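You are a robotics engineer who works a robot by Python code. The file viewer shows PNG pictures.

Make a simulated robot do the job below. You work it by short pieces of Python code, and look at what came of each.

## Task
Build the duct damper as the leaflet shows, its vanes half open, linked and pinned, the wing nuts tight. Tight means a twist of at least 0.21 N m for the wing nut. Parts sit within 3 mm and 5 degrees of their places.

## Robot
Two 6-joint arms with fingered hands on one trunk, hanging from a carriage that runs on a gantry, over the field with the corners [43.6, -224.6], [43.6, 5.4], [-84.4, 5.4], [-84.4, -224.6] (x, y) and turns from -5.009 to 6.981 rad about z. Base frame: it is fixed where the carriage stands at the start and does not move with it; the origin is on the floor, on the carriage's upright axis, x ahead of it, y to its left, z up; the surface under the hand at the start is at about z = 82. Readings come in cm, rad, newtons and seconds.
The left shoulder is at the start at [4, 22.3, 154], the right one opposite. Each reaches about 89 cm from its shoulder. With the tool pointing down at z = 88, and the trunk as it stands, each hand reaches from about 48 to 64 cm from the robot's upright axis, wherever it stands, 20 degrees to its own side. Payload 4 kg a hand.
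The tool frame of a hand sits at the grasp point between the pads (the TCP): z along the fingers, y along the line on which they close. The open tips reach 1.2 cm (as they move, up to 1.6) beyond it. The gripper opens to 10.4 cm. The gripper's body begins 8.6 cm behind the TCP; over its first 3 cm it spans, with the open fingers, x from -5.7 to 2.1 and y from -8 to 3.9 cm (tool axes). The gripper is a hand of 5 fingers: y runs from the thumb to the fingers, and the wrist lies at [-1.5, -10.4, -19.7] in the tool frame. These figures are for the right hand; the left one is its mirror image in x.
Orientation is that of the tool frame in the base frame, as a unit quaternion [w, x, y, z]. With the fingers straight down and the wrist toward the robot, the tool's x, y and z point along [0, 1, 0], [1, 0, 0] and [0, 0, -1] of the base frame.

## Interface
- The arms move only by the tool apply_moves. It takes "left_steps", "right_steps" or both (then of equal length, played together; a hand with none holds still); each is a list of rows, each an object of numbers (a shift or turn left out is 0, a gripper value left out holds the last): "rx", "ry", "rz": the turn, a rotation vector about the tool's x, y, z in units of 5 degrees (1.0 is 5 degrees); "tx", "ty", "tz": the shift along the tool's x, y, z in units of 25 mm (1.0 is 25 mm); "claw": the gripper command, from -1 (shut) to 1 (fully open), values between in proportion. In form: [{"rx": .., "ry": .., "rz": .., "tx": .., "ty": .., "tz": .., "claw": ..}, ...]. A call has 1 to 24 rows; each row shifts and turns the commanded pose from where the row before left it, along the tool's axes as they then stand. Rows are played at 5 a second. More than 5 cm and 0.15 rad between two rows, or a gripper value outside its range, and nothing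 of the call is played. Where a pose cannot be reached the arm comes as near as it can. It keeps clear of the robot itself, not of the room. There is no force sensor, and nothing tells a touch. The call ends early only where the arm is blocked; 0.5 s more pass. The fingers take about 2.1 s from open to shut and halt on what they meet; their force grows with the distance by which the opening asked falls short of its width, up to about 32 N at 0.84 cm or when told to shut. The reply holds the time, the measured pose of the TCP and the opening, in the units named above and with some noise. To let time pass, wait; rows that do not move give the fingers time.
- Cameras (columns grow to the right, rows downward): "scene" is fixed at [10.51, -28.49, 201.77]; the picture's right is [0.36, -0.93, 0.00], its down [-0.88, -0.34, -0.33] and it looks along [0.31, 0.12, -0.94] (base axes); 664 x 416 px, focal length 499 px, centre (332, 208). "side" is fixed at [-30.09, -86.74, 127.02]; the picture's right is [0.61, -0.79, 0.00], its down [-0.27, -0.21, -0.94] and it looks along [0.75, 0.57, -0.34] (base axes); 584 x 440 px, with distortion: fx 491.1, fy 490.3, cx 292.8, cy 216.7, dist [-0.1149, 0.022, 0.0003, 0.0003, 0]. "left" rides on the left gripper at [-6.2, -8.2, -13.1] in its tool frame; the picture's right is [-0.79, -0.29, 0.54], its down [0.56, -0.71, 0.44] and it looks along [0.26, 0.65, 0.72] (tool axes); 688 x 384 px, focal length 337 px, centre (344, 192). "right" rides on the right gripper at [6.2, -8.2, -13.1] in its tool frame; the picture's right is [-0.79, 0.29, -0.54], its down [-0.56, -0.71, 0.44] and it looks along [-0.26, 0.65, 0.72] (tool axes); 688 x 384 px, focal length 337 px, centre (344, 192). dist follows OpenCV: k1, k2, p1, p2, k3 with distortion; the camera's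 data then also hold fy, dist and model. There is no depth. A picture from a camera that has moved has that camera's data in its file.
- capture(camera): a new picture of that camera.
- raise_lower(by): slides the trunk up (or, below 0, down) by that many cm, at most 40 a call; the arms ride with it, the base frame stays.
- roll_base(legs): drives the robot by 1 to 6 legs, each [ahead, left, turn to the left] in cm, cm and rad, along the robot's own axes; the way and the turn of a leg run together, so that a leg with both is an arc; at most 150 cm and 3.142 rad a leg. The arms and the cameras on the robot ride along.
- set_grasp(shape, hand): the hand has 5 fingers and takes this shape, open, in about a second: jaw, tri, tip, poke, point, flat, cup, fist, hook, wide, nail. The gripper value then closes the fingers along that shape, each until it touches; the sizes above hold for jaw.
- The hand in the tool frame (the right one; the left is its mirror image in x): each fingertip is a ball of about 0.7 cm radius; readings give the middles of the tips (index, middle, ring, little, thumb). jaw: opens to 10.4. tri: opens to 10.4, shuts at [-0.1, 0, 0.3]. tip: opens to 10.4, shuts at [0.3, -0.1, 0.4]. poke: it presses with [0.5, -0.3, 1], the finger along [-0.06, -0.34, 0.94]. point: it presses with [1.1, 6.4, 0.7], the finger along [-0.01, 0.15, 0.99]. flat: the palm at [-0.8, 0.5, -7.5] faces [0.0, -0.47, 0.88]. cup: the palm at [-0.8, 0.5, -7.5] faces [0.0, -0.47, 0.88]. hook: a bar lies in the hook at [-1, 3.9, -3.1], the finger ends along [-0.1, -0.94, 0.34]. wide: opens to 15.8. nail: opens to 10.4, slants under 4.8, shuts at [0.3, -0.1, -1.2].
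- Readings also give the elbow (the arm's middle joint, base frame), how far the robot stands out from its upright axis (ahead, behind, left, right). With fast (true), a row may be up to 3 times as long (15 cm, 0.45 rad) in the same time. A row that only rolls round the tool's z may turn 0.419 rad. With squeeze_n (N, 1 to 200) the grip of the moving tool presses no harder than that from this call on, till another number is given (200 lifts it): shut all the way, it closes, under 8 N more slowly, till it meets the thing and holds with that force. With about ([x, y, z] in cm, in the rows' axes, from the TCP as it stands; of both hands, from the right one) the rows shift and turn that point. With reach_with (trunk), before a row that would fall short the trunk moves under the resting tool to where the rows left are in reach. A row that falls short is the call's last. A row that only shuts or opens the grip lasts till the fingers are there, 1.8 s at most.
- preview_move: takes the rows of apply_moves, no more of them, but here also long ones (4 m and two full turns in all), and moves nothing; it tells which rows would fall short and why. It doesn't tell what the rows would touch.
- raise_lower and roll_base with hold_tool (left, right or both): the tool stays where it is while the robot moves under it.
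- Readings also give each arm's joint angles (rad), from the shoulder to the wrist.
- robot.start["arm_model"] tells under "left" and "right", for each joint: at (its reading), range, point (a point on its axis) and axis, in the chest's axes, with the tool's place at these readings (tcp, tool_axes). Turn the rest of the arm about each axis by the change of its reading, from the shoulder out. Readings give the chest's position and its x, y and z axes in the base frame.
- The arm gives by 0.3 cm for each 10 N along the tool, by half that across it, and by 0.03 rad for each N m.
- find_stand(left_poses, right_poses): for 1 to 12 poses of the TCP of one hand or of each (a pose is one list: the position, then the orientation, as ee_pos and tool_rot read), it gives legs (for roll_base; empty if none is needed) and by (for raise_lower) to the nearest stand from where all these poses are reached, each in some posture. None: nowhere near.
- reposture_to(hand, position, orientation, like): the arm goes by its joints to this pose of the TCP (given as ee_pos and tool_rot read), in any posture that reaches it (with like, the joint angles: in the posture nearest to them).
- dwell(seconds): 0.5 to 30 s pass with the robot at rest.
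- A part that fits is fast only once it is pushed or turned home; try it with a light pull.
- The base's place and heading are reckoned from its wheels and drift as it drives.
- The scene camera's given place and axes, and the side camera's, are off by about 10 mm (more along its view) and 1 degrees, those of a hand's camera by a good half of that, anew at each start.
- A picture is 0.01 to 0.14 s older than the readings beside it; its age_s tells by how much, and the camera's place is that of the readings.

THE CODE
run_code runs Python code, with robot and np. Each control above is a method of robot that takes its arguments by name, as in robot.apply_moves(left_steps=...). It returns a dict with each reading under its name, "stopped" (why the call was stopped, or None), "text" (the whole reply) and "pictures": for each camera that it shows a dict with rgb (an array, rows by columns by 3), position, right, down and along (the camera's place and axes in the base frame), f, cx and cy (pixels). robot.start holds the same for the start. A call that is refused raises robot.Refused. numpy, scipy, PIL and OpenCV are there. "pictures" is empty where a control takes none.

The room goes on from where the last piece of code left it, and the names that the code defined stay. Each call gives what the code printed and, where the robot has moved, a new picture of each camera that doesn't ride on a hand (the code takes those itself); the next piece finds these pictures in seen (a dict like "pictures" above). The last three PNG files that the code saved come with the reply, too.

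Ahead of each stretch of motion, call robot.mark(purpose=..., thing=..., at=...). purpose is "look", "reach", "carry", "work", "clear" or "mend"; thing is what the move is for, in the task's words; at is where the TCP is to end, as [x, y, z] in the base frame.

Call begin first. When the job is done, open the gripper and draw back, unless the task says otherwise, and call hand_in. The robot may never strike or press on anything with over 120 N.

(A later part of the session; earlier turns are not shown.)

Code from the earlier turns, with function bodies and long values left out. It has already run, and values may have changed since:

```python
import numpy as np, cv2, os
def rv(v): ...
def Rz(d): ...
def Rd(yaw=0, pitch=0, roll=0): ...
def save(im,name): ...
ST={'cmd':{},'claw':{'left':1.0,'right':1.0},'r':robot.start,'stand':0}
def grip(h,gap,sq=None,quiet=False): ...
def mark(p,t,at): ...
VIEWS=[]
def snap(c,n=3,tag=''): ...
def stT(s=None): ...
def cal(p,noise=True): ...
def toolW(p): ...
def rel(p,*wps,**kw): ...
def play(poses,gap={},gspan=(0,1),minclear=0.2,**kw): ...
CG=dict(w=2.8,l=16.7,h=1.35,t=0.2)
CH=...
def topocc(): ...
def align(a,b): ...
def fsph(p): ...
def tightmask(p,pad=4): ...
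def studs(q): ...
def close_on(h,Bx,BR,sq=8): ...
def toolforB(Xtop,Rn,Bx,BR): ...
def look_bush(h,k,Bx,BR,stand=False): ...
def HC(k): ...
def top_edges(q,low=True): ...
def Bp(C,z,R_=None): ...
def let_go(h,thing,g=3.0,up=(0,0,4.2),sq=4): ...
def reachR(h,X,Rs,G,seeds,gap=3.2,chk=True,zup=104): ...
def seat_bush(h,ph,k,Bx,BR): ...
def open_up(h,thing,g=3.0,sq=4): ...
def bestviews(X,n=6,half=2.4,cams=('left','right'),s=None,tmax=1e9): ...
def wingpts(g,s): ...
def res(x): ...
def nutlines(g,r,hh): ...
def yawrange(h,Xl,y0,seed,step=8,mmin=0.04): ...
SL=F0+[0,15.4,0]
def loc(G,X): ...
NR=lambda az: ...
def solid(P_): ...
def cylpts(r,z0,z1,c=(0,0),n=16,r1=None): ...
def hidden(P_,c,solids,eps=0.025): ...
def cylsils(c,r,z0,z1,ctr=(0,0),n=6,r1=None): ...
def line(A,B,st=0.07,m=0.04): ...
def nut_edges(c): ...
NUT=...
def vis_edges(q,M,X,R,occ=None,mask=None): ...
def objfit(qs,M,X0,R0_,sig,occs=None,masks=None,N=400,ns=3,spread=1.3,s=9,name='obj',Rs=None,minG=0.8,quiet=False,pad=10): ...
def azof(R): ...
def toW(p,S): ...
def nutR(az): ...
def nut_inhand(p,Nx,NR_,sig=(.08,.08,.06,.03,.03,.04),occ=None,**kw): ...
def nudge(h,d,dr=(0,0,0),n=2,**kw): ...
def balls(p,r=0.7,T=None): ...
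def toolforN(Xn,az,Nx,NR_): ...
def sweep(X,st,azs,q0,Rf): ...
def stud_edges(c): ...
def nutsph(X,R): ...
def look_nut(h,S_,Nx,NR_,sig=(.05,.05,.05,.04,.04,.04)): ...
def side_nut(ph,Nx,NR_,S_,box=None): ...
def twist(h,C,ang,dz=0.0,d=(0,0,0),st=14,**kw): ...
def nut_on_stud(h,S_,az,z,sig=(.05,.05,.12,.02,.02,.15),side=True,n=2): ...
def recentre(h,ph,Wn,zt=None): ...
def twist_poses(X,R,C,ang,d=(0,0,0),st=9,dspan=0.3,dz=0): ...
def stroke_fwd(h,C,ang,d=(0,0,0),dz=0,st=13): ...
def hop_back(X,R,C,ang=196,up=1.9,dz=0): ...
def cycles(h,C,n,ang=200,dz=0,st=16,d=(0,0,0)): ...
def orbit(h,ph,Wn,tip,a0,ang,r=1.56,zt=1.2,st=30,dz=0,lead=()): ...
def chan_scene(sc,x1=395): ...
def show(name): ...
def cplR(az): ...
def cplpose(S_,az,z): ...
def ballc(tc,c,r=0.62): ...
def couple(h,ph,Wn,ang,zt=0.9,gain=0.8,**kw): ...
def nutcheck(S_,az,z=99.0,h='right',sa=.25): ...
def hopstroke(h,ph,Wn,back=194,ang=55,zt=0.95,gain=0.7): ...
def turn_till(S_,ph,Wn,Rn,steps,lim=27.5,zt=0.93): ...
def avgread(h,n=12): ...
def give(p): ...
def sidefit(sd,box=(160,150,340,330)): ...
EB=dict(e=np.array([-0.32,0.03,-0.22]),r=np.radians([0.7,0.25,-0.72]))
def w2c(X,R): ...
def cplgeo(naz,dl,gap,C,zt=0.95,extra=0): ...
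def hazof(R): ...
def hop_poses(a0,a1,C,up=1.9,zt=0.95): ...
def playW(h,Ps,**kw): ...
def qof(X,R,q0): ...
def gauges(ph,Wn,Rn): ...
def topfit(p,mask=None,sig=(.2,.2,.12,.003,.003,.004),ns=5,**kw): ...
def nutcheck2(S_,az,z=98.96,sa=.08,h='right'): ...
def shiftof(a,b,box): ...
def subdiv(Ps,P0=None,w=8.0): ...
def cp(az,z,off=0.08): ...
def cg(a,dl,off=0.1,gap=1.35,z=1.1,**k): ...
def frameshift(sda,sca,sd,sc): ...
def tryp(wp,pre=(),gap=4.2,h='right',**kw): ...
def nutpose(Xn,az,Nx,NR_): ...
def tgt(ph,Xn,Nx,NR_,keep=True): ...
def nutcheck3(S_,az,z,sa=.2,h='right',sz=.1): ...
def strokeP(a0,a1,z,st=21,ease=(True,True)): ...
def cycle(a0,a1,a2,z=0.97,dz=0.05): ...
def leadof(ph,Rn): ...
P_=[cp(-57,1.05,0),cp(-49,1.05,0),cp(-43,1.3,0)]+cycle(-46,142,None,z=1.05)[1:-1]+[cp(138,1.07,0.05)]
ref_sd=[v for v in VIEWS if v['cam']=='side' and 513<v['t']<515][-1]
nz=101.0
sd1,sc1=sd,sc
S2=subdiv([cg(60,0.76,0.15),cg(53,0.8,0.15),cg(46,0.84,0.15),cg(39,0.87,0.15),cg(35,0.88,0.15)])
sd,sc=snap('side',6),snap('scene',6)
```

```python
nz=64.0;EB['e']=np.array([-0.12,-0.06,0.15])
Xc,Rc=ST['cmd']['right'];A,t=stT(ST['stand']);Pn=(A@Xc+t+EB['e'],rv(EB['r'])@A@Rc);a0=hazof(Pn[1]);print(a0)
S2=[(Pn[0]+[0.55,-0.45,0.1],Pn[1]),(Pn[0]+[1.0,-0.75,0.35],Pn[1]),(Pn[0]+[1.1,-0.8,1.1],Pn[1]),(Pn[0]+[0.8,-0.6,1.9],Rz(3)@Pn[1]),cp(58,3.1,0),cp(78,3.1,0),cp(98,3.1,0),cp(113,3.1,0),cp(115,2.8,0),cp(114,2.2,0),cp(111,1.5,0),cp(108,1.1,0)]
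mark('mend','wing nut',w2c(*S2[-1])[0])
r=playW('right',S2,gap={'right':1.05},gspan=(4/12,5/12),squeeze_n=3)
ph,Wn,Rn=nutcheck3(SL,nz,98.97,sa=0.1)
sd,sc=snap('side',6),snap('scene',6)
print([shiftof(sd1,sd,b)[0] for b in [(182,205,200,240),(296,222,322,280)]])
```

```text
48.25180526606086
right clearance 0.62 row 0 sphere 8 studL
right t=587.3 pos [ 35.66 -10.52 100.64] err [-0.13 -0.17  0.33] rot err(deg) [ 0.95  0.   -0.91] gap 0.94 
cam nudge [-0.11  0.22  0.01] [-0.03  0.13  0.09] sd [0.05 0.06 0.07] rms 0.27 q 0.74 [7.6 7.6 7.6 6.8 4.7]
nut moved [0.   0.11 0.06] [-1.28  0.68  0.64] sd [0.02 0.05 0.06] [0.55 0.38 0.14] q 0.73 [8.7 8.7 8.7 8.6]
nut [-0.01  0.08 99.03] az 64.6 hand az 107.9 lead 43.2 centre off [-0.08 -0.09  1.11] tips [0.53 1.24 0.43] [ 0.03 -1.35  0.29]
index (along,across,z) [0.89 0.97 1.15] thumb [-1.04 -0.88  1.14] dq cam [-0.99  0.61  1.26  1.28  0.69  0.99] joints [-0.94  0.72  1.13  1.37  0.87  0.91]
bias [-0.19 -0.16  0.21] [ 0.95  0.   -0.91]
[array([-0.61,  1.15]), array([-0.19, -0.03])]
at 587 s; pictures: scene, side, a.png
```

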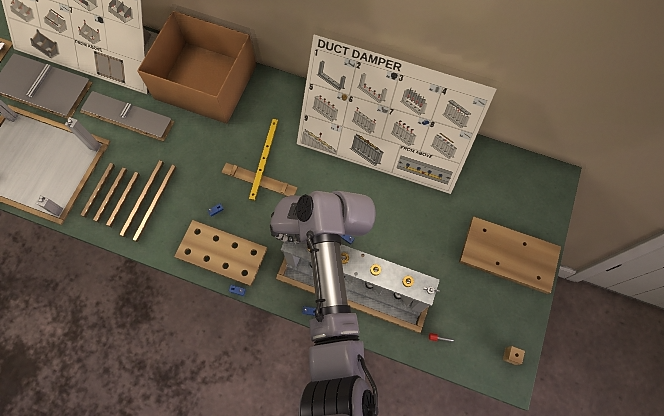

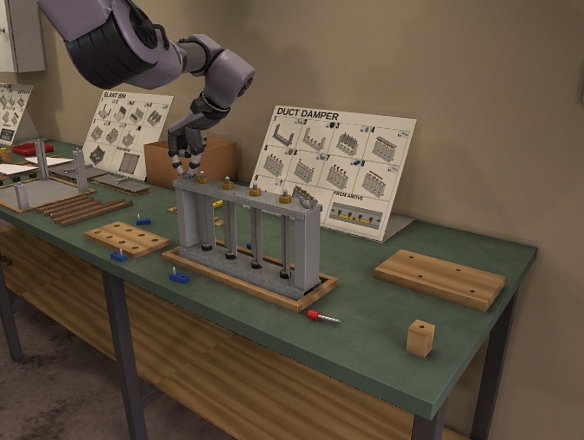

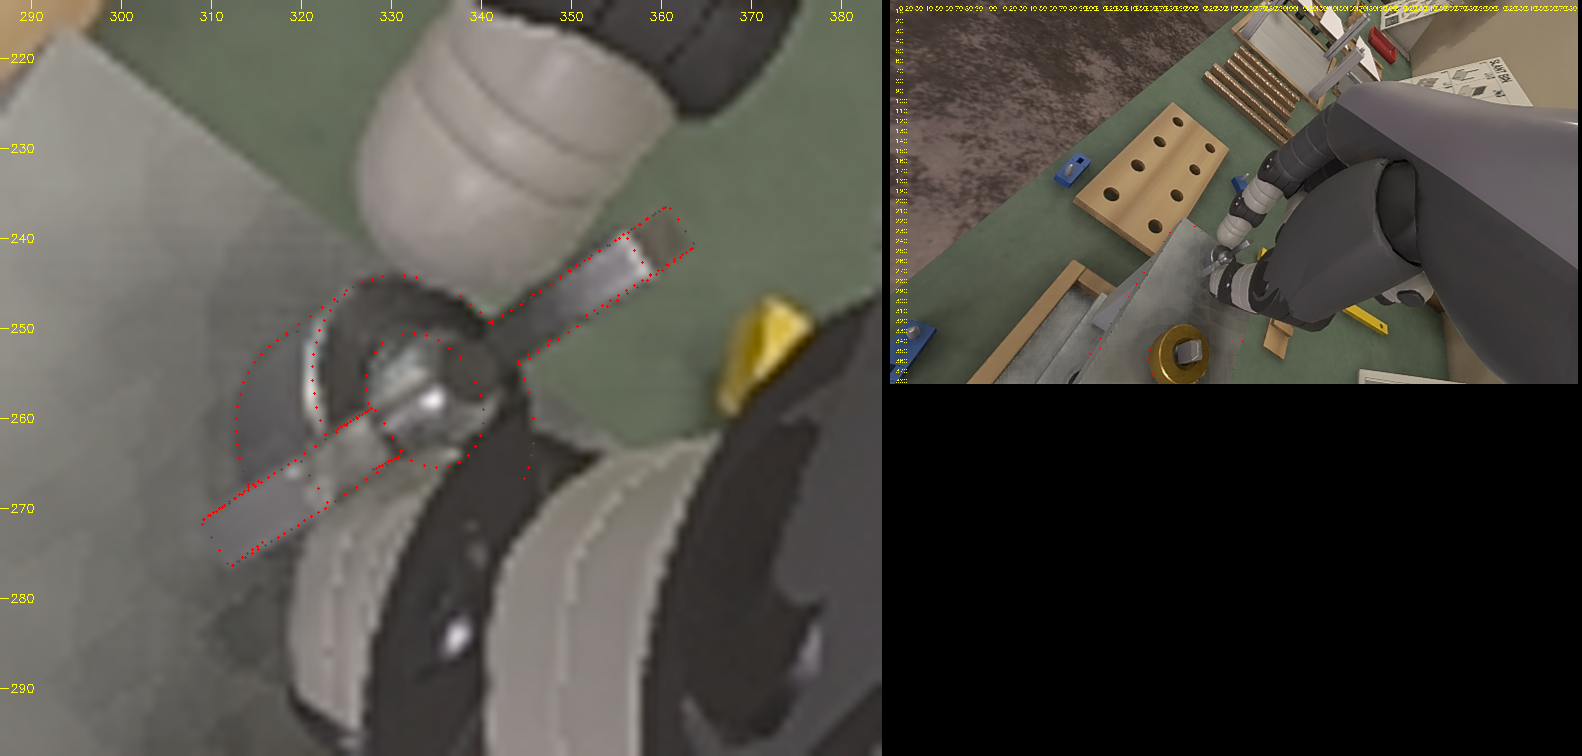

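```python
nz=64.6;EB['e']=np.array([-0.14,-0.15,0.28])
g=dict(gap=1.05,z=1.02)
S2=subdiv([cg(nz,0.05,0.02,**g),cg(nz,0.35,0.03,**g),cg(nz-2,0.65,0.04,**g),cg(nz-7,0.85,0.04,**g),cg(nz-14,0.9,0.04,**g),cg(nz-21,0.93,0.04,**g),cg(nz-25,0.95,0.04,**g)],P0=cp(108,1.1,0))
print([round(hazof(p[1])) for p in S2])
sd1,sc1=sd,sc
mark('work','wing nut',w2c(*S2[-1])[0])
r=playW('right',S2)
ph,Wn,Rn=nutcheck3(SL,nz-15,98.97,sa=0.15)
sd,sc=snap('side',6),snap('scene',6)
print([shiftof(sd1,sd,b)[0] for b in [(182,205,200,240),(296,222,322,280)]])
```

```text
[103, 97, 91, 86, 81, 76, 72, 67, 63, 56, 51]
right clearance 0.41 row 8 sphere 8 studL
right t=589.9 pos [ 35.21 -10.04 100.48] err [-0.27  0.16  0.37] rot err(deg) [ 0.97 -0.07  0.39] gap 1.23 
cam nudge [-0.19  0.17  0.03] [-0.01  0.06  0.15] sd [0.09 0.09 0.12] rms 0.34 q 0.65 [6.7 6.6 6.1 6.  6. ]
nut moved [-0.03  0.14  0.04] [ 0.03  0.13 11.72] sd [0.06 0.01 0.08] [0.6  0.72 1.02] q 0.69 [8.4 8.4 8.4 8.3]
nut [-0.03  0.14 99.01] az 61.3 hand az 52.5 lead 171.2 centre off [-0.51  0.68  0.97] tips [0.53 0.98 0.29] [-1.7  -1.02 -0.02]
index (along,across,z) [1.47 0.66 1.  ] thumb [-1.29 -0.77  1.32] dq cam [-0.66  0.05  1.19  0.94 -0.04 -0.29] joints [-0.45  0.38  0.8   1.27  0.24 -0.23]
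bias [-0.39  0.13  0.27] [ 0.97 -0.07  0.39]
[array([ 0.54, -0.38]), array([ 0.02, -0.01])]
at 590 s; pictures: scene, side, a.png
```

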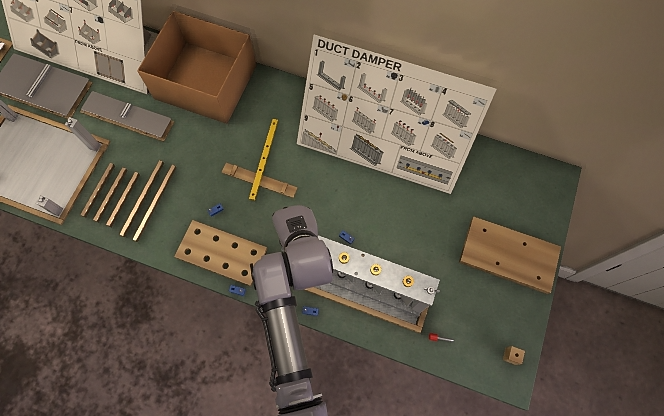

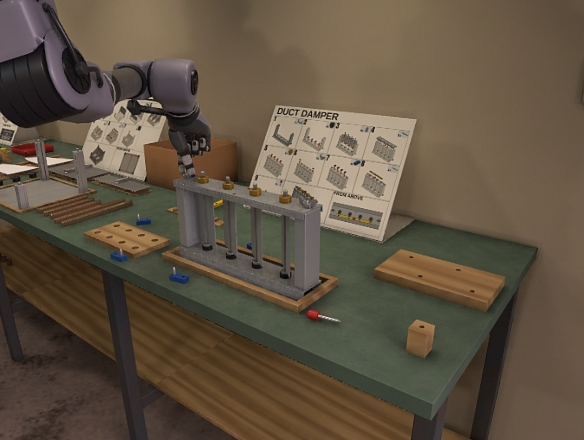

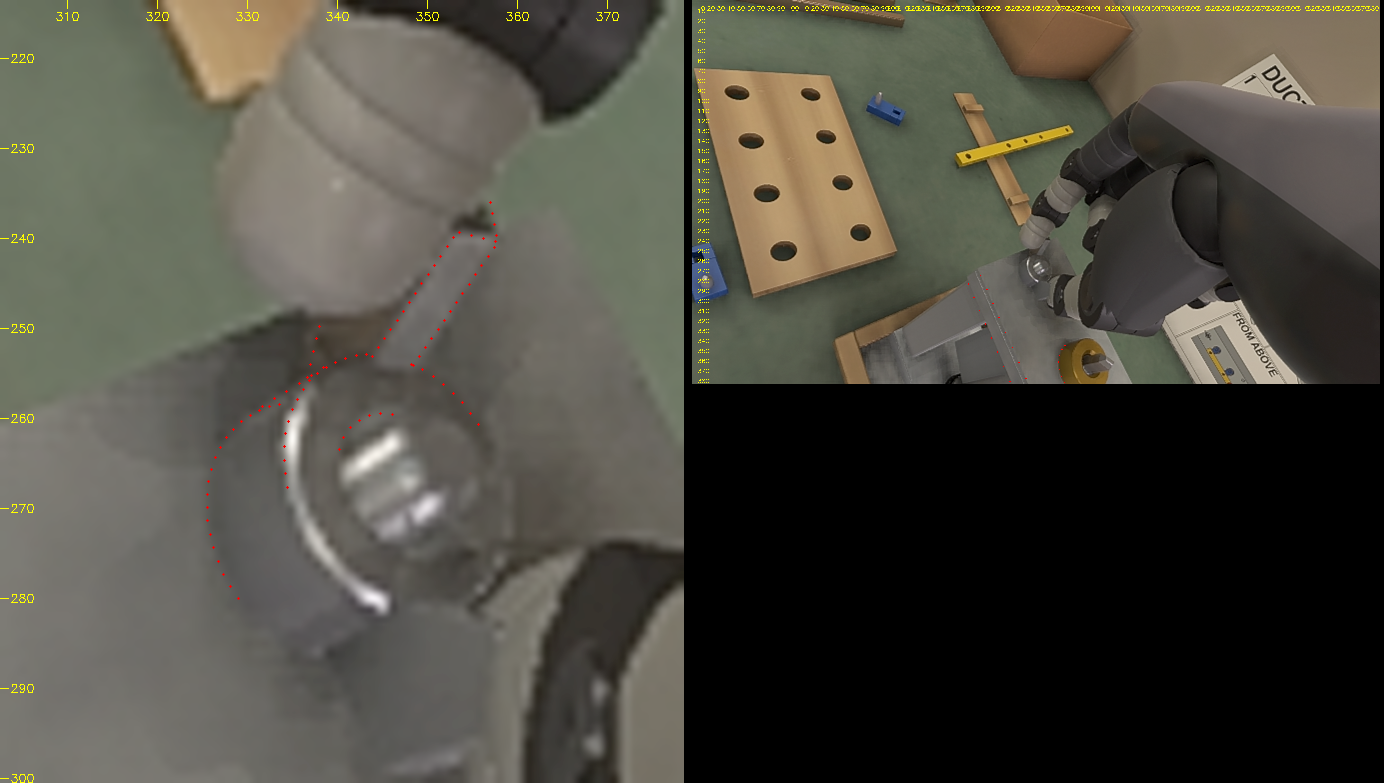

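```python
nz=61.3;EB['e']=np.array([-0.16,-0.12,0.27])
S2=subdiv([cg(50,0.9,0.02,**g),cg(57,0.8,0.0,**g),cg(nz,0.72,0.0,**g)],P0=S2[-1])
print([round(hazof(p[1])) for p in S2])
mark('mend','wing nut',w2c(*S2[-1])[0])
r=playW('right',S2)
ph,Wn,Rn=nutcheck3(SL,nz,98.97,sa=0.1)
```

```text
[57, 63, 67, 72, 78]
right clearance 0.57 row 0 sphere 8 studL
right t=591.3 pos [ 35.51 -10.66 100.36] err [-0.   -0.34  0.25] rot err(deg) [ 0.4  -0.35 -0.38] gap 1.29 
cam nudge [-0.1   0.16  0.  ] [0.01 0.12 0.1 ] sd [0.06 0.07 0.07] rms 0.34 q 0.65 [7.8 7.8 7.8 7.8 7.8]
nut moved [-0.06  0.04  0.07] [-0.33  0.43  3.05] sd [0.04 0.02 0.06] [0.57 0.59 0.4 ] q 0.51 [7.8 7.7 7.6 7.6]
nut [-0.07  0.04 99.04] az 64.4 hand az 78.7 lead 14.4 centre off [-0.27  0.12  0.93] tips [0.72 1.18 0.24] [-0.7  -1.19  0.2 ]
index (along,across,z) [1.27 0.63 0.96] thumb [-1.08 -0.77  1.07] dq cam [-0.8   0.36  1.13  0.27  0.43  0.59] joints [-0.58  0.56  0.85  0.29  0.49  0.52]
bias [-0.11 -0.15  0.25] [ 0.4  -0.35 -0.38]
at 591 s; pictures: scene, side, a.png
```

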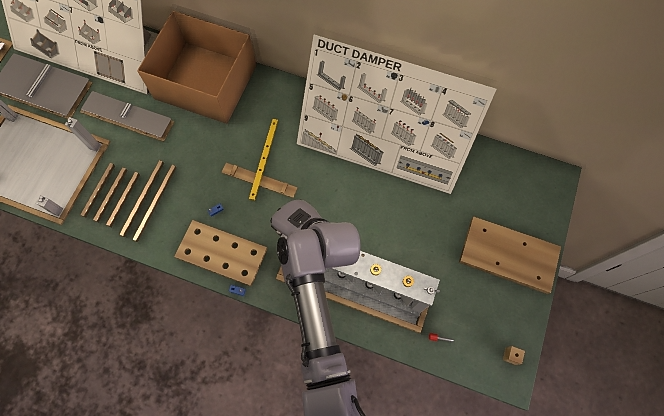

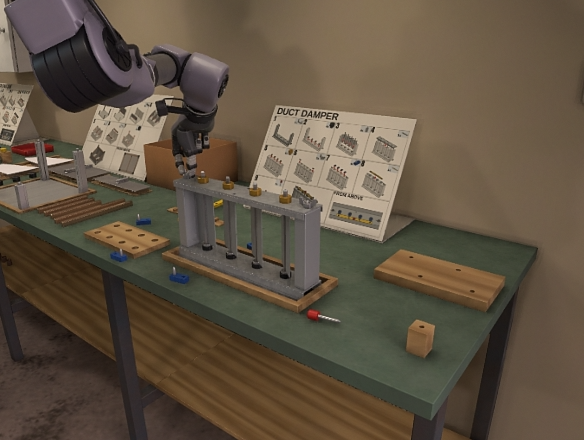

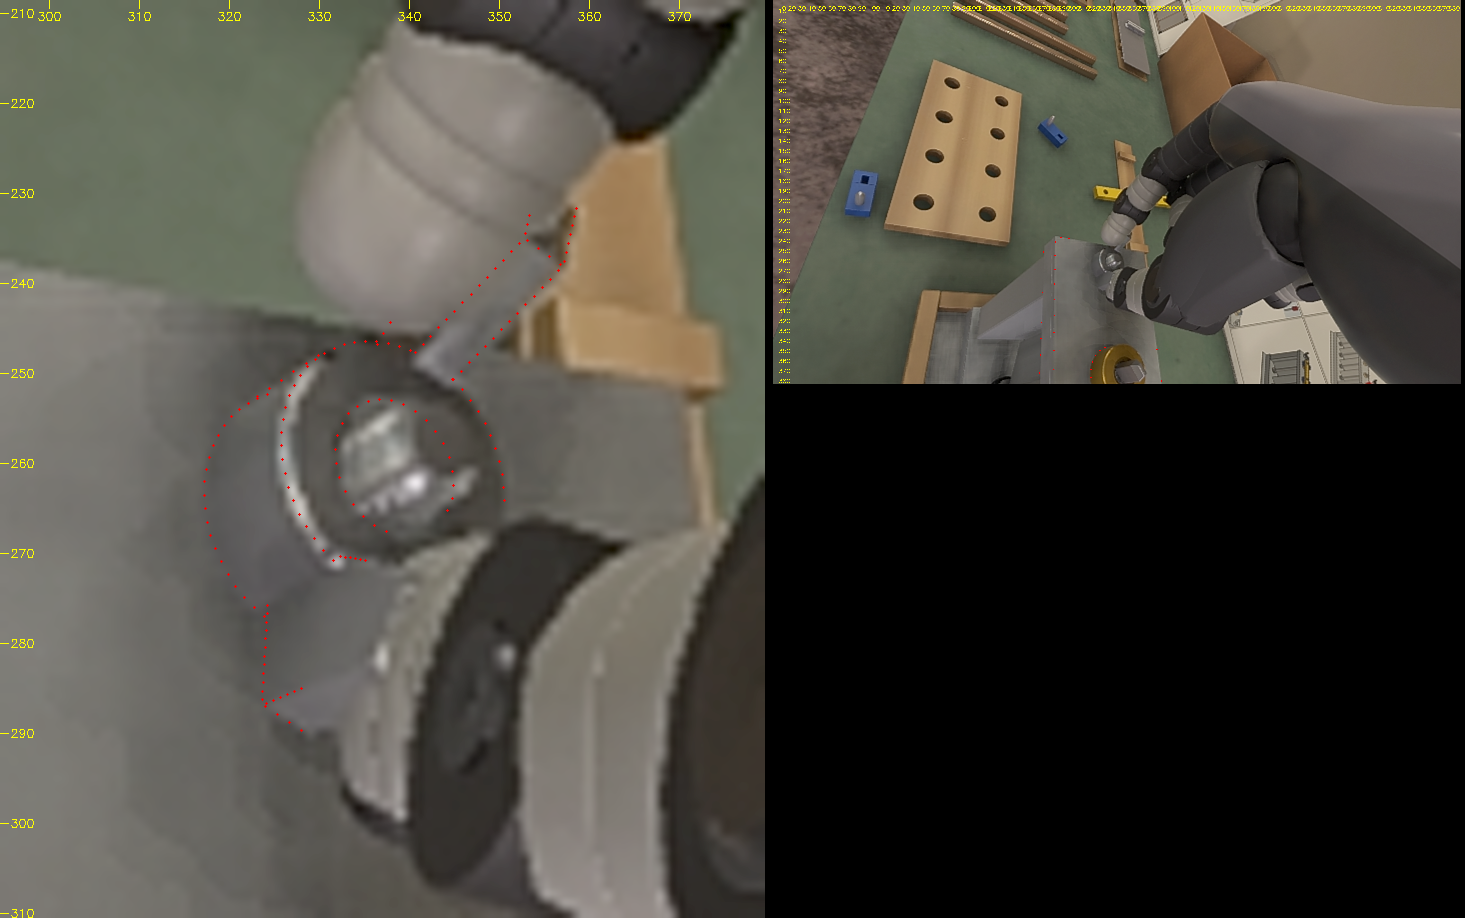

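```python
EB['e']=np.array([-0.12,-0.12,0.24])
S2=subdiv([cg(57,0.75,0.0,**g),cg(50,0.77,0.0,**g),cg(43,0.79,0.0,**g),cg(39,0.8,0.0,**g)],P0=S2[-1])
print([round(hazof(p[1])) for p in S2])
mark('work','wing nut',w2c(*S2[-1])[0])
r=playW('right',S2,squeeze_n=14)
ph,Wn,Rn=nutcheck3(SL,48,98.97,sa=0.15)
sd,sc=snap('side',6),snap('scene',6)
print([shiftof(sd1,sd,b)[0] for b in [(182,205,200,240),(296,222,322,280)]])
```

```text
[73, 66, 58, 54]
right clearance 0.66 row 2 sphere 8 studL
right t=592.6 pos [ 35.23 -10.24 100.49] err [-0.24  0.07  0.35] rot err(deg) [0.91 0.42 0.38] gap 0.93 
cam nudge [ 0.05  0.22 -0.1 ] [ 0.08  0.05 -0.02] sd [0.1  0.08 0.14] rms 0.35 q 0.39 [7.  7.  6.9 6.6 6.5]
nut moved [0.08 0.12 0.06] [-0.13 -0.32 13.38] sd [0.06 0.02 0.07] [0.62 0.7  1.07] q 0.46 [7.1 5.6 5.5 4.6]
nut [ 0.08  0.12 99.03] az 61.4 hand az 55.0 lead 173.7 centre off [-0.46  0.64  0.87] tips [0.67 0.87 0.32] [-1.59 -1.05 -0.04]
index (along,across,z) [1.36 0.67 0.88] thumb [-1.22 -0.8   1.22] dq cam [-0.18  0.13  0.44  1.29  0.01 -0.11] joints [-0.28  0.5   0.68  1.55 -0.21 -0.05]
bias [-0.31  0.22  0.13] [0.91 0.42 0.38]
[array([ 0.75, -0.26]), array([0.11, 0.03])]
at 593 s; pictures: scene, side, a.png
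```

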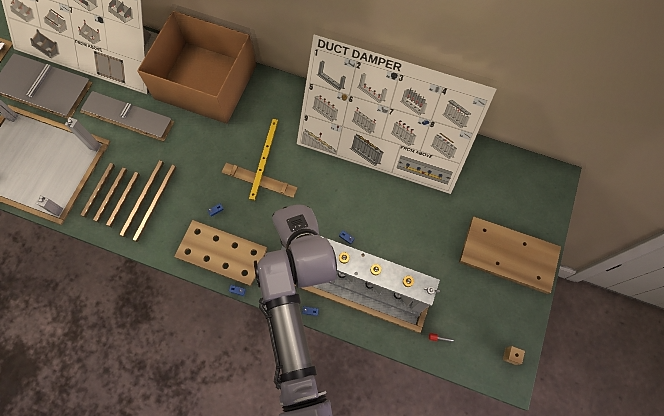

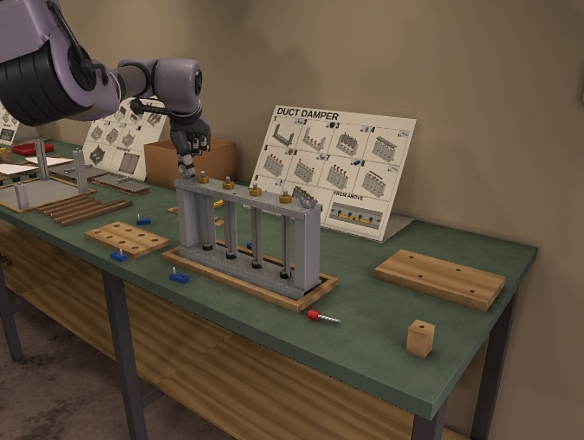

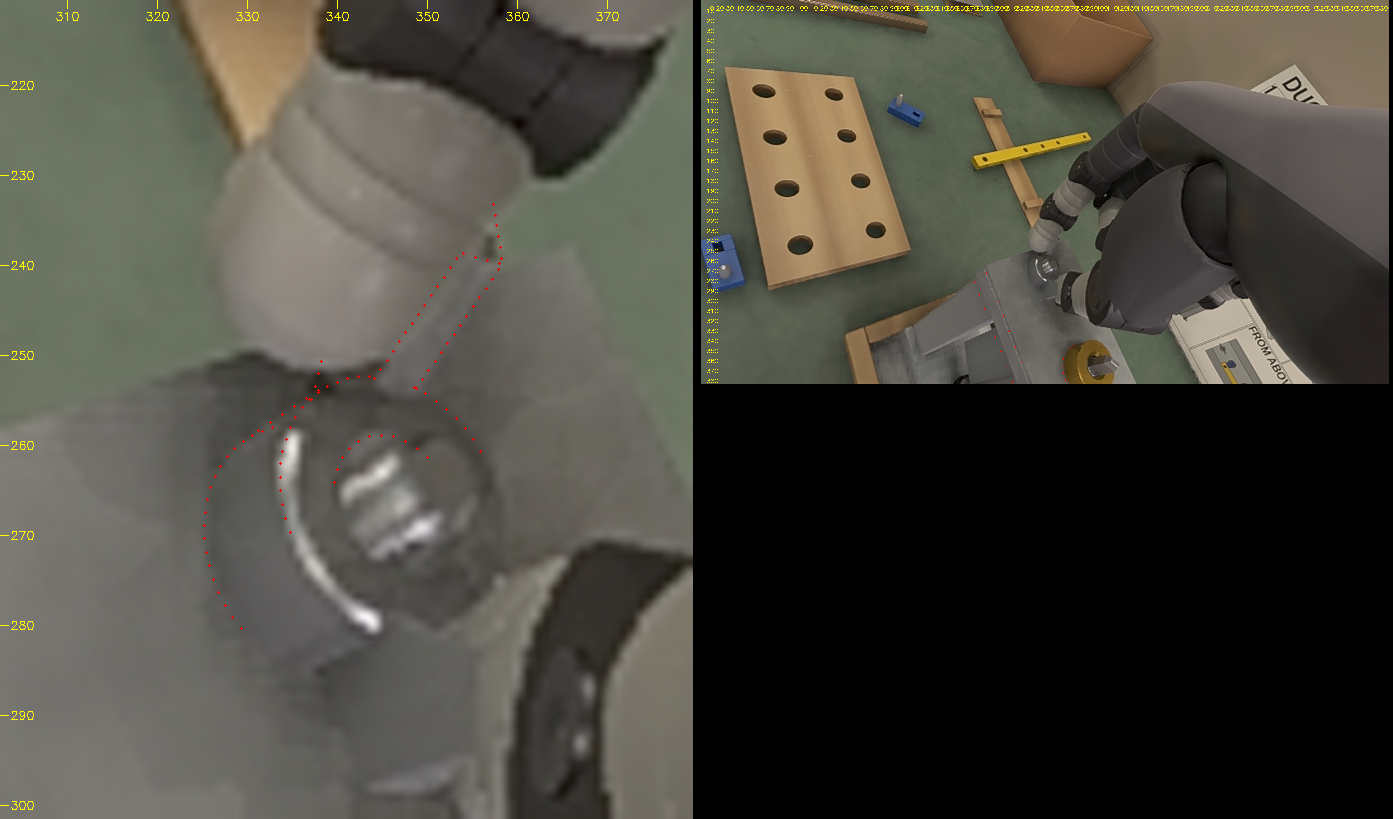

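```python
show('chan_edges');print(CH if 'CH' in globals() else '')
def bracepose(S_,waz,laz,xfl,along=1.38,zi=100.05,zt=98.5,pen=0.55):
    """index behind the wing that points to waz, thumb on the flange at x=xfl; laz: way from thumb to index"""
    Pi=S_+Rz(waz)@np.array([along,pen,0])+[0,0,zi];u=Rz(laz)@np.array([1.,0,0]);L=(Pi[0]-xfl)/u[0];Pt=Pi-u*L;Pt[2]=zt
    v=Pi-Pt;D=np.linalg.norm(v);yd=np.sqrt(D*D-0.73**2);I=np.array([0.75,yd/2-0.12,0.42]);T=np.array([0.02,-yd/2-0.12,0.25])
    pitch=np.arcsin(v[2]/D);R=Rz(laz)@rv([0,-pitch,0])@Rz(-90)@Rd(90)@align(I-T,[0,1,0])
    return ((Pi+Pt)/2-R@(I+T)/2,R),Pi,Pt,I,T
B_,Pi,Pt,I_,T_=bracepose(SL,243.5,-27,SL[0]-2.83-0.58)
print(B_,Pi-SL,Pt-SL,I_,T_,B_[0]+B_[1]@I_-Pi)
U=subdiv([cg(55,0.8,0,**g),cg(63,0.65,0,**g),cg(63,0.25,0,**g),cg(63,0,0,extra=3,**g)],P0=S2[-1])
U+=[cp(hazof(U[-1][1])+4,1.6,0),cp(hazof(U[-1][1])+4,2.6,0),cp(hazof(U[-1][1])-2,3.3,0)]
a0=hazof(U[-1][1]);U+=[cp(a,3.3,0) for a in np.linspace(a0,-4,6)[1:]]
print([round(hazof(p[1])) for p in U])
Uc=[w2c(*p) for p in U]
P3,Q=tryp([w2c(B_[0]+[0.1,0,3.3],B_[1]),w2c(B_[0]+[0.0,0,2.2],B_[1])],Uc,gap=3.8);print(Q[-1])
```

```text
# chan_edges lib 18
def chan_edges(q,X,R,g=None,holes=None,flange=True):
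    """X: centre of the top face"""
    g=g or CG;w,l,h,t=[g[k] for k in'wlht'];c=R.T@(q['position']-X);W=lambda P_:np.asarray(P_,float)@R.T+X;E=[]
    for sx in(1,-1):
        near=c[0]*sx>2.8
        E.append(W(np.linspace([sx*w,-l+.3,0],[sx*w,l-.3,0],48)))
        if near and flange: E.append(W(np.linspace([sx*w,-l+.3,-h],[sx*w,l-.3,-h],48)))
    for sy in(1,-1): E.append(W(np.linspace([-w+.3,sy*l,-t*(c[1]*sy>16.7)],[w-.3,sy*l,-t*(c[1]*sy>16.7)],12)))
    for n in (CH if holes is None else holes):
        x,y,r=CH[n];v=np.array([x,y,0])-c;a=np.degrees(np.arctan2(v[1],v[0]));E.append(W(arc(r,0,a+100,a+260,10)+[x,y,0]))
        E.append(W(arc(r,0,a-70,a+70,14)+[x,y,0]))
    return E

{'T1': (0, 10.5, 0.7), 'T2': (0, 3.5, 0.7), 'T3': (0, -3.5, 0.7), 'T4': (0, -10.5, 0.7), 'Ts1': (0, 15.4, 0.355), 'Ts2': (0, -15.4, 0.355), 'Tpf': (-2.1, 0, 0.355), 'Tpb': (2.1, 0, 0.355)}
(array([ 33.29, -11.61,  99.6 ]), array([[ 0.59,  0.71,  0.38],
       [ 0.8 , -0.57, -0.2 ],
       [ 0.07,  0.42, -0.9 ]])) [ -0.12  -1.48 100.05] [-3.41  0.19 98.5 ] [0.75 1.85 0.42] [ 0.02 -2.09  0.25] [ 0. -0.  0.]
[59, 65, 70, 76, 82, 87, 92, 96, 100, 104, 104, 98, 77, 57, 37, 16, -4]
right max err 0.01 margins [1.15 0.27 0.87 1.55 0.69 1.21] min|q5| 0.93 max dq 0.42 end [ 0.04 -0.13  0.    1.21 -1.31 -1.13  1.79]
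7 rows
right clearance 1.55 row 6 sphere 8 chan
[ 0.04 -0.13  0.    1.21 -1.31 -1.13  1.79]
at 593 s; pictures: none, as the robot has not moved
```

```python
print(CG)
mark('reach','wing nut',P3[-1][0])
r=play({'right':Uc[:12]},minclear=-5)
t=np.array(r['right_fingertips'])[[0,4]];print(t)
assert abs(t[1,0])<0.35
N=len(Uc[12:]+P3)
r=play({'right':Uc[12:]+P3},gap={'right':3.8},gspan=(1/N,6/N),minclear=-5)
def nutcheck4(S_,az,sa=.1,h='right',z=98.97):
    ph=snap(h,3);im2=topfit(ph,tightmask(ph,7),extra=studs,sig=(.25,.25,.15,.004,.004,.005),ns=8);q=cal(ph)
    Wn,Rn,im=objfit([q],NUT,S_+[0,0,z],Rz(az),(.1,.12,.06,.01,.01,sa),occs=[toW(ph,fsph(ph)-[0,0,0,0.1])],name='nut',N=1500,ns=4,pad=30,minG=0.6)
    Xw,Rw=toolW(ph);t=ph['tips'][[0,4]]@Rw.T+Xw
    print('nut',Wn-S_,'az %.1f'%azof(Rn),'tips',ph['tips'][0],ph['tips'][4],'gap',ST['r'][h+'_finger_gap'],'| rel nut',t-Wn,'index in nut frame',(t[0]-Wn)@Rz(azof(Rn)))
    save(im,'a.png');save(im2,'b.png');return ph,Wn,Rn
ph,Wn,Rn=nutcheck4(SL,243.5)
```

```text
{'w': 2.8, 'l': 16.6, 'h': 1.4, 't': 0.2}
right clearance 0.48 row 0 sphere 8 studL
right t=595.5 pos [ 35.68 -10.46 102.84] err [-0.12 -0.11  0.42] rot err(deg) [ 0.81 -0.07 -0.62] gap 1.12 
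[[ 0.56  1.23  0.41]
 [-0.04 -1.27  0.28]]
right t=598.5 pos [ 33.25 -11.51 101.76] err [-0.15 -0.16  0.2 ] rot err(deg) [ 0.45 -0.29 -1.11] gap 3.83 
cam nudge [-0.11  0.26 -0.1 ] [0.07 0.14 0.17] sd [0.09 0.1  0.1 ] rms 0.34 q 0.63 [8.2 8.2 7.3 7.2 6.9]
nut moved [ 0.03  0.22 -0.04] [ 0.46 -0.28  1.75] sd [0.03 0.03 0.03] [0.34 0.37 0.46] q 0.74 [10.1 10.1 10.1 10.1]
nut [ 0.04  0.23 98.93] az -114.7 tips [0.75 2.62 0.38] [ 0.01 -2.61  0.3 ] gap 3.83 | rel nut [[ 0.34 -1.87  3.53]
 [-3.83  0.53  1.36]] index in nut frame [1.55 1.09 3.53]
at 598 s; pictures: scene, side, a.png, b.png
```

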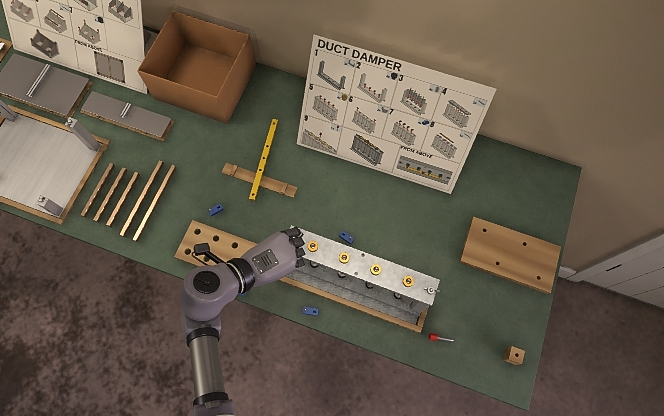

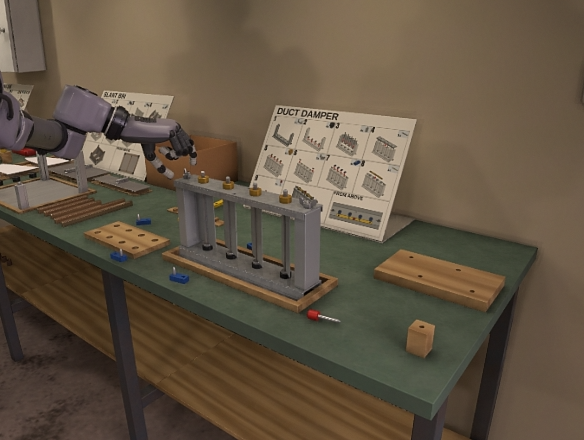

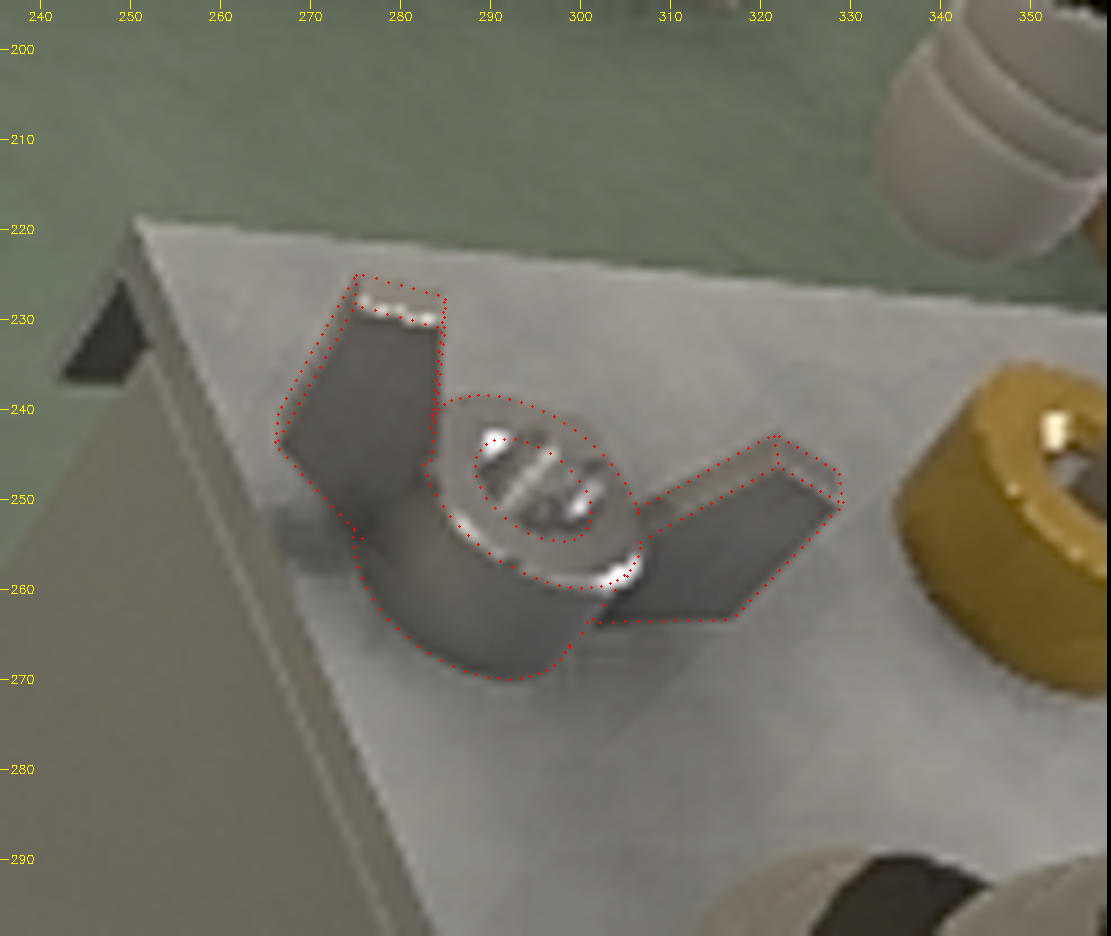

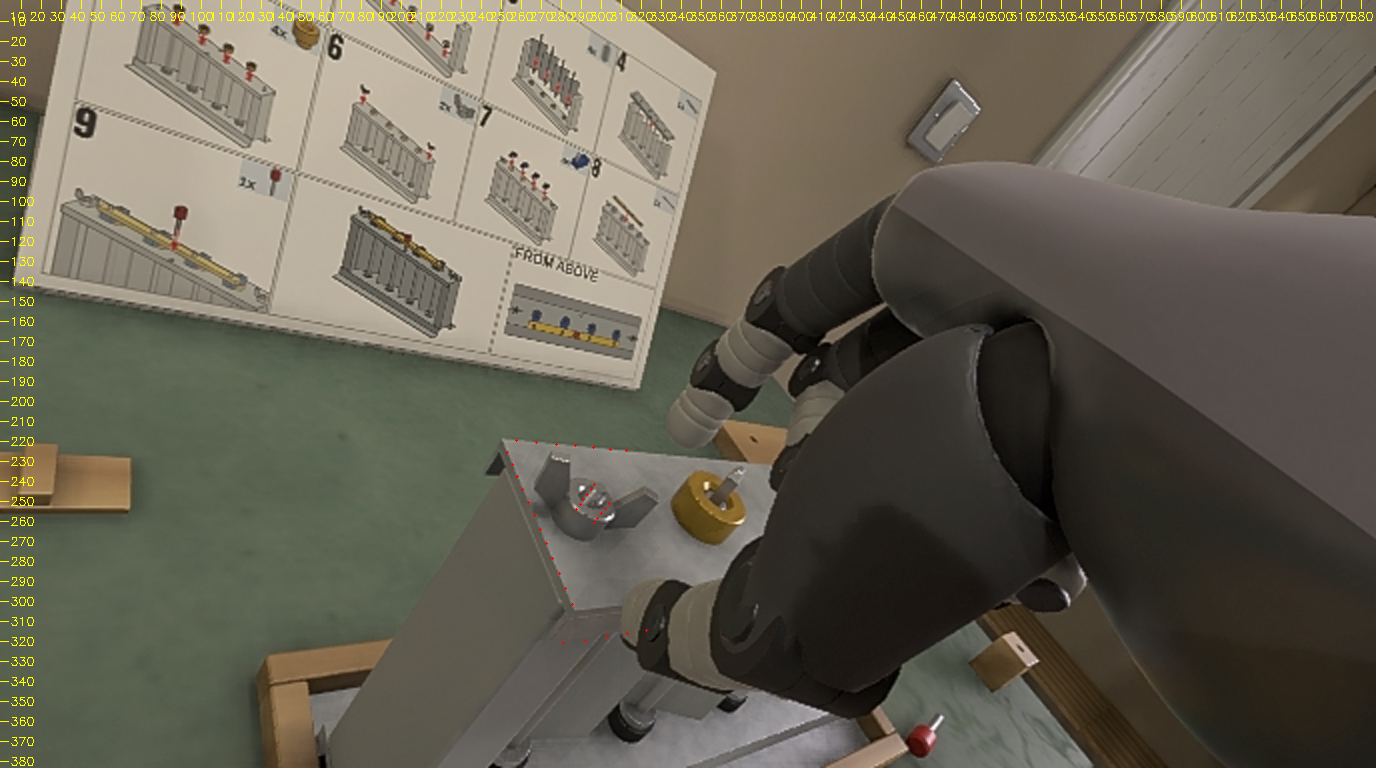

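```python
S0=Wn*[1,1,0]
B_,Pi,Pt,I_,T_=bracepose(S0,245,-26,S0[0]-2.8-0.58,along=1.34,zi=Wn[2]+1.12,zt=Wn[2]-0.48)
mark('reach','wing nut',B_[0])
r=rel(ph,B_,n=5,minclear=-5)
ph,Wn,Rn=nutcheck4(SL+[0.03,0.2,0],245,sa=0.03)
Xw,Rw=toolW(ph);print('closed index would be',(Xw+Rw@I_-Wn)@Rz(azof(Rn)),'thumb',Xw+Rw@T_-Wn)
```

```text
right clearance 0.55 row 4 sphere 5 S1
right t=600.0 pos [ 33.32 -11.52  99.73] err [-0.2  -0.12  0.25] rot err(deg) [ 0.72 -0.42 -0.85] gap 3.83 
cam nudge [-0.11  0.34 -0.16] [0.11 0.08 0.06] sd [0.1  0.1  0.09] rms 0.19 q 0.67 [10.2  8.5  7.4  7.1  7.1]
nut moved [-0.04  0.07 -0.01] [ 0.35 -0.31  0.92] sd [0.03 0.03 0.03] [0.32 0.38 0.47] q 0.71 [10.2 10.2 10.2 10.2]
nut [-0.03  0.08 98.96] az -114.1 tips [0.75 2.62 0.38] [ 0.01 -2.61  0.3 ] gap 3.83 | rel nut [[ 0.4  -1.88  1.59]
 [-3.79  0.43 -0.65]] index in nut frame [1.55 1.13 1.59]
closed index would be [1.39 0.48 1.22] thumb [-3.44  0.17 -0.38]
at 600 s; pictures: scene, side, a.png, b.png
```

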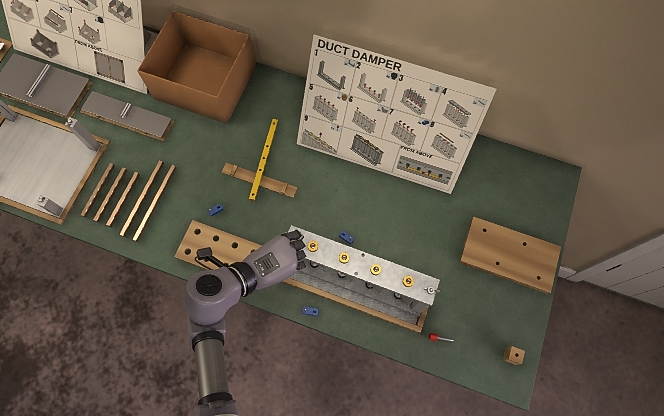

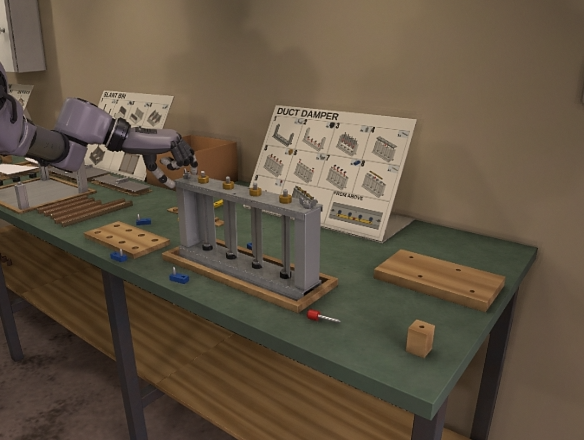

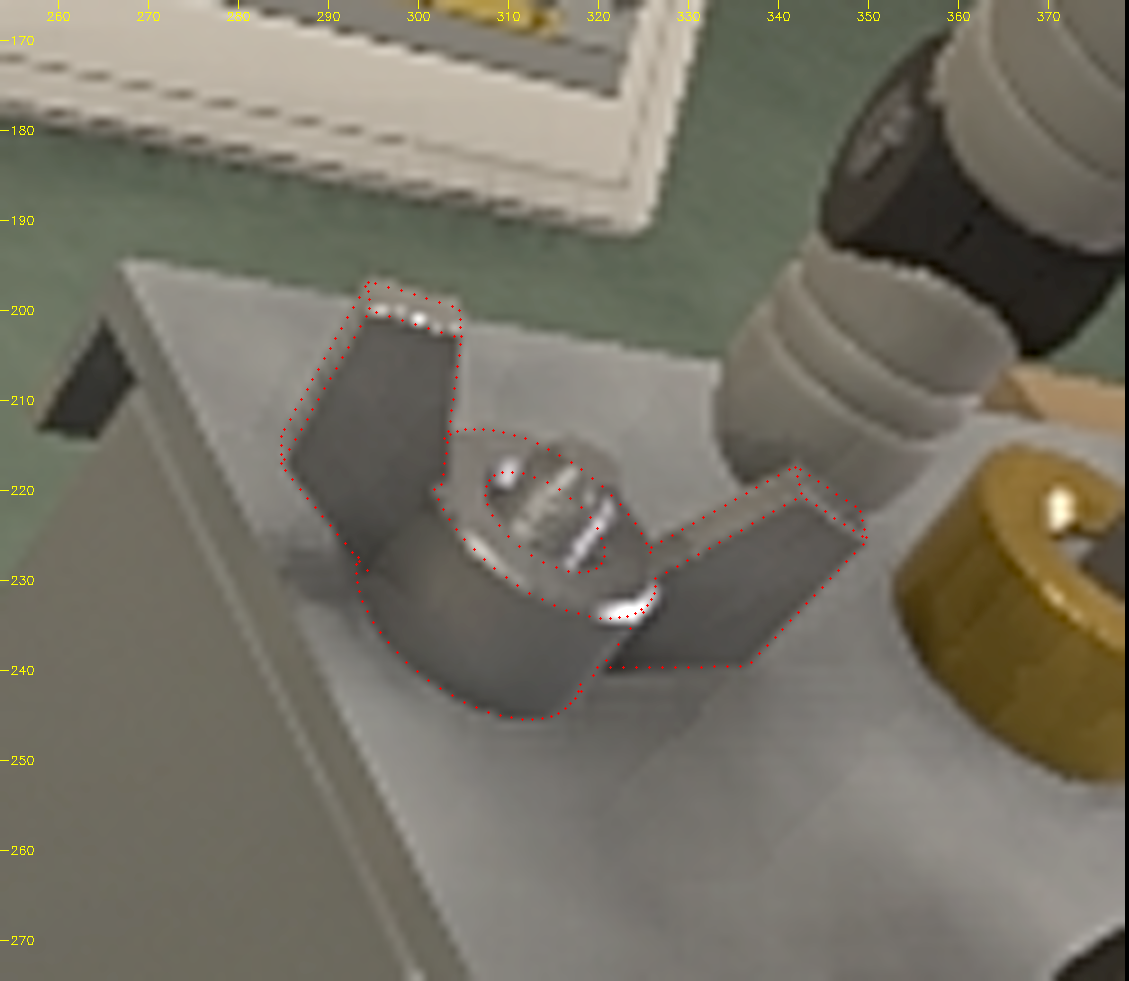

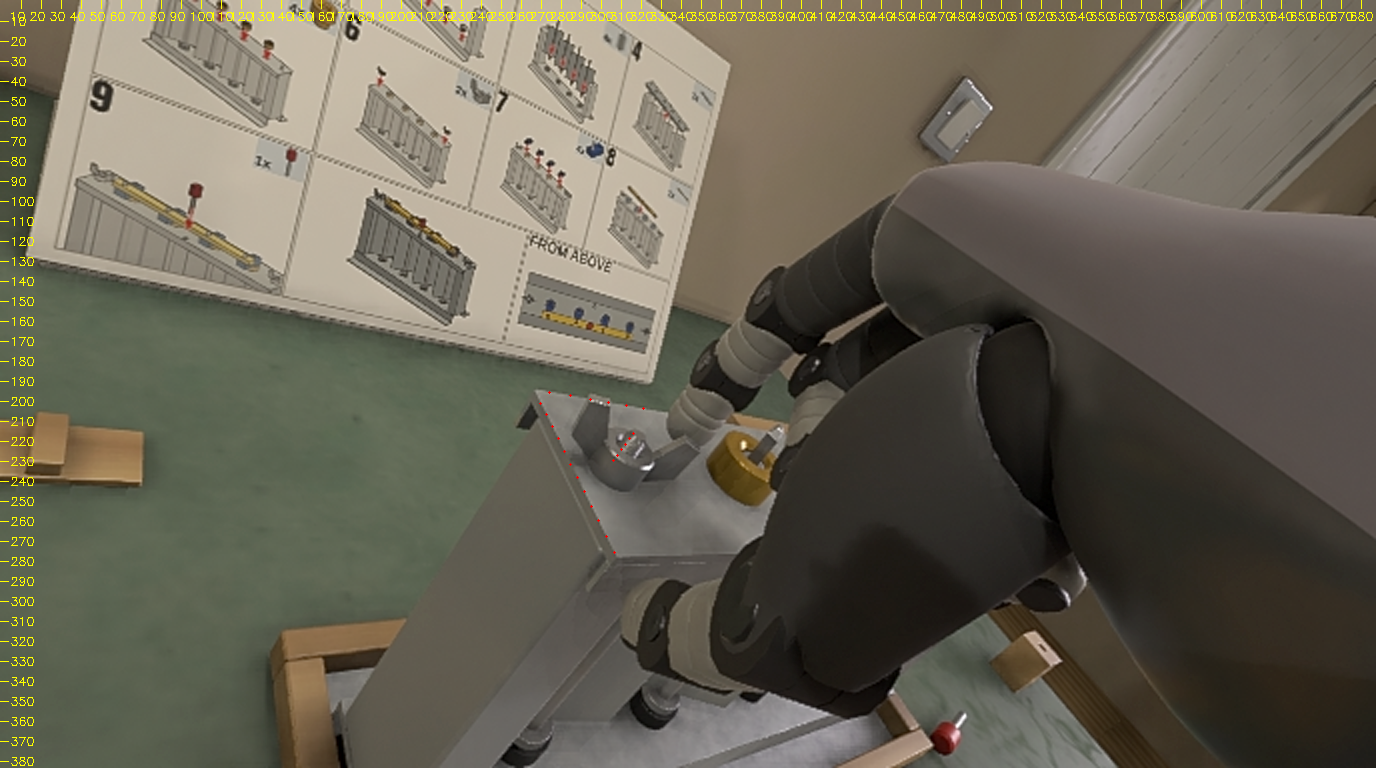

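```python
X,R=ST['cmd']['right']
r=play({'right':[(X+[0.03,0.07,-0.12],R),(X+[0.05,0.12,-0.22],R)]},minclear=-5)
ph,Wn,Rn=nutcheck4(SL+[0.0,0.25,0],245.5,sa=0.02)
Xw,Rw=toolW(ph);e=(Xw+Rw@I_-Wn)@Rz(azof(Rn));print('closed index would be',e,'thumb',Xw+Rw@T_-Wn)
sd1,sc1=snap('side',6),snap('scene',6);az0=azof(Rn)
if 1.12<e[0]<1.36 and e[2]<1.15:
    mark('work','wing nut',ST['cmd']['right'][0])
    r=grip('right',1.5,24)
    ph,Wn,Rn=nutcheck4(SL+[0.0,0.25,0],240,sa=0.15);print('turned by',az0-azof(Rn))
    sd,sc=snap('side',6),snap('scene',6)
    print([shiftof(sd1,sd,b)[0] for b in [(182,205,200,240),(296,222,322,280)]])
```

```text
right clearance 0.55 row 0 sphere 5 S1
right t=600.5 pos [ 33.51 -11.44  99.7 ] err [-0.06 -0.16  0.44] rot err(deg) [ 0.78 -0.29 -0.95] gap 3.83 
cam nudge [-0.1   0.16 -0.07] [0.02 0.05 0.07] sd [0.1  0.11 0.1 ] rms 0.22 q 0.73 [10. 10. 10. 10. 10.]
nut moved [-0.01  0.01 -0.03] [ 0.54 -0.3   0.38] sd [0.03 0.03 0.03] [0.31 0.37 0.45] q 0.74 [10.3 10.3 10.3 10.3]
nut [-0.    0.02 98.94] az -114.1 tips [0.75 2.62 0.38] [ 0.01 -2.61  0.3 ] gap 3.83 | rel nut [[ 0.49 -1.77  1.43]
 [-3.69  0.55 -0.82]] index in nut frame [1.41 1.17 1.43]
closed index would be [1.25 0.52 1.07] thumb [-3.34  0.28 -0.55]
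right t=603.2 pos [ 33.37 -11.54  99.77] err [-0.2  -0.26  0.51] rot err(deg) [ 0.6   0.12 -1.09] gap 1.51 
tips [[0.75, 1.63, 0.4], [-1.0, -0.34, -5.96], [-2.66, -0.35, -6.56], [-4.34, -0.73, -7.0], [-0.55, -0.98, 0.01]]
cam nudge [-0.02  0.3  -0.12] [0.06 0.07 0.13] sd [0.1 0.1 0.1] rms 0.22 q 0.67 [10.1  8.3  8.3  8.3  8.3]
nut moved [-0.03  0.06  0.01] [ 0.28 -0.48  6.36] sd [0.03 0.04 0.03] [0.32 0.39 0.54] q 0.66 [9.8 9.8 9.8 9.8]
nut [-0.03  0.06 98.98] az -113.6 tips [0.75 1.63 0.4 ] [-0.55 -0.98  0.01] gap 1.51 | rel nut [[-0.17 -1.43  1.01]
 [-2.95 -0.96  0.15]] index in nut frame [1.38 0.42 1.01]
turned by -0.4753998937315771
[array([-0.04, -0.18]), array([-0.02, -0.04])]
at 603 s; pictures: scene, side, a.png, b.png
```

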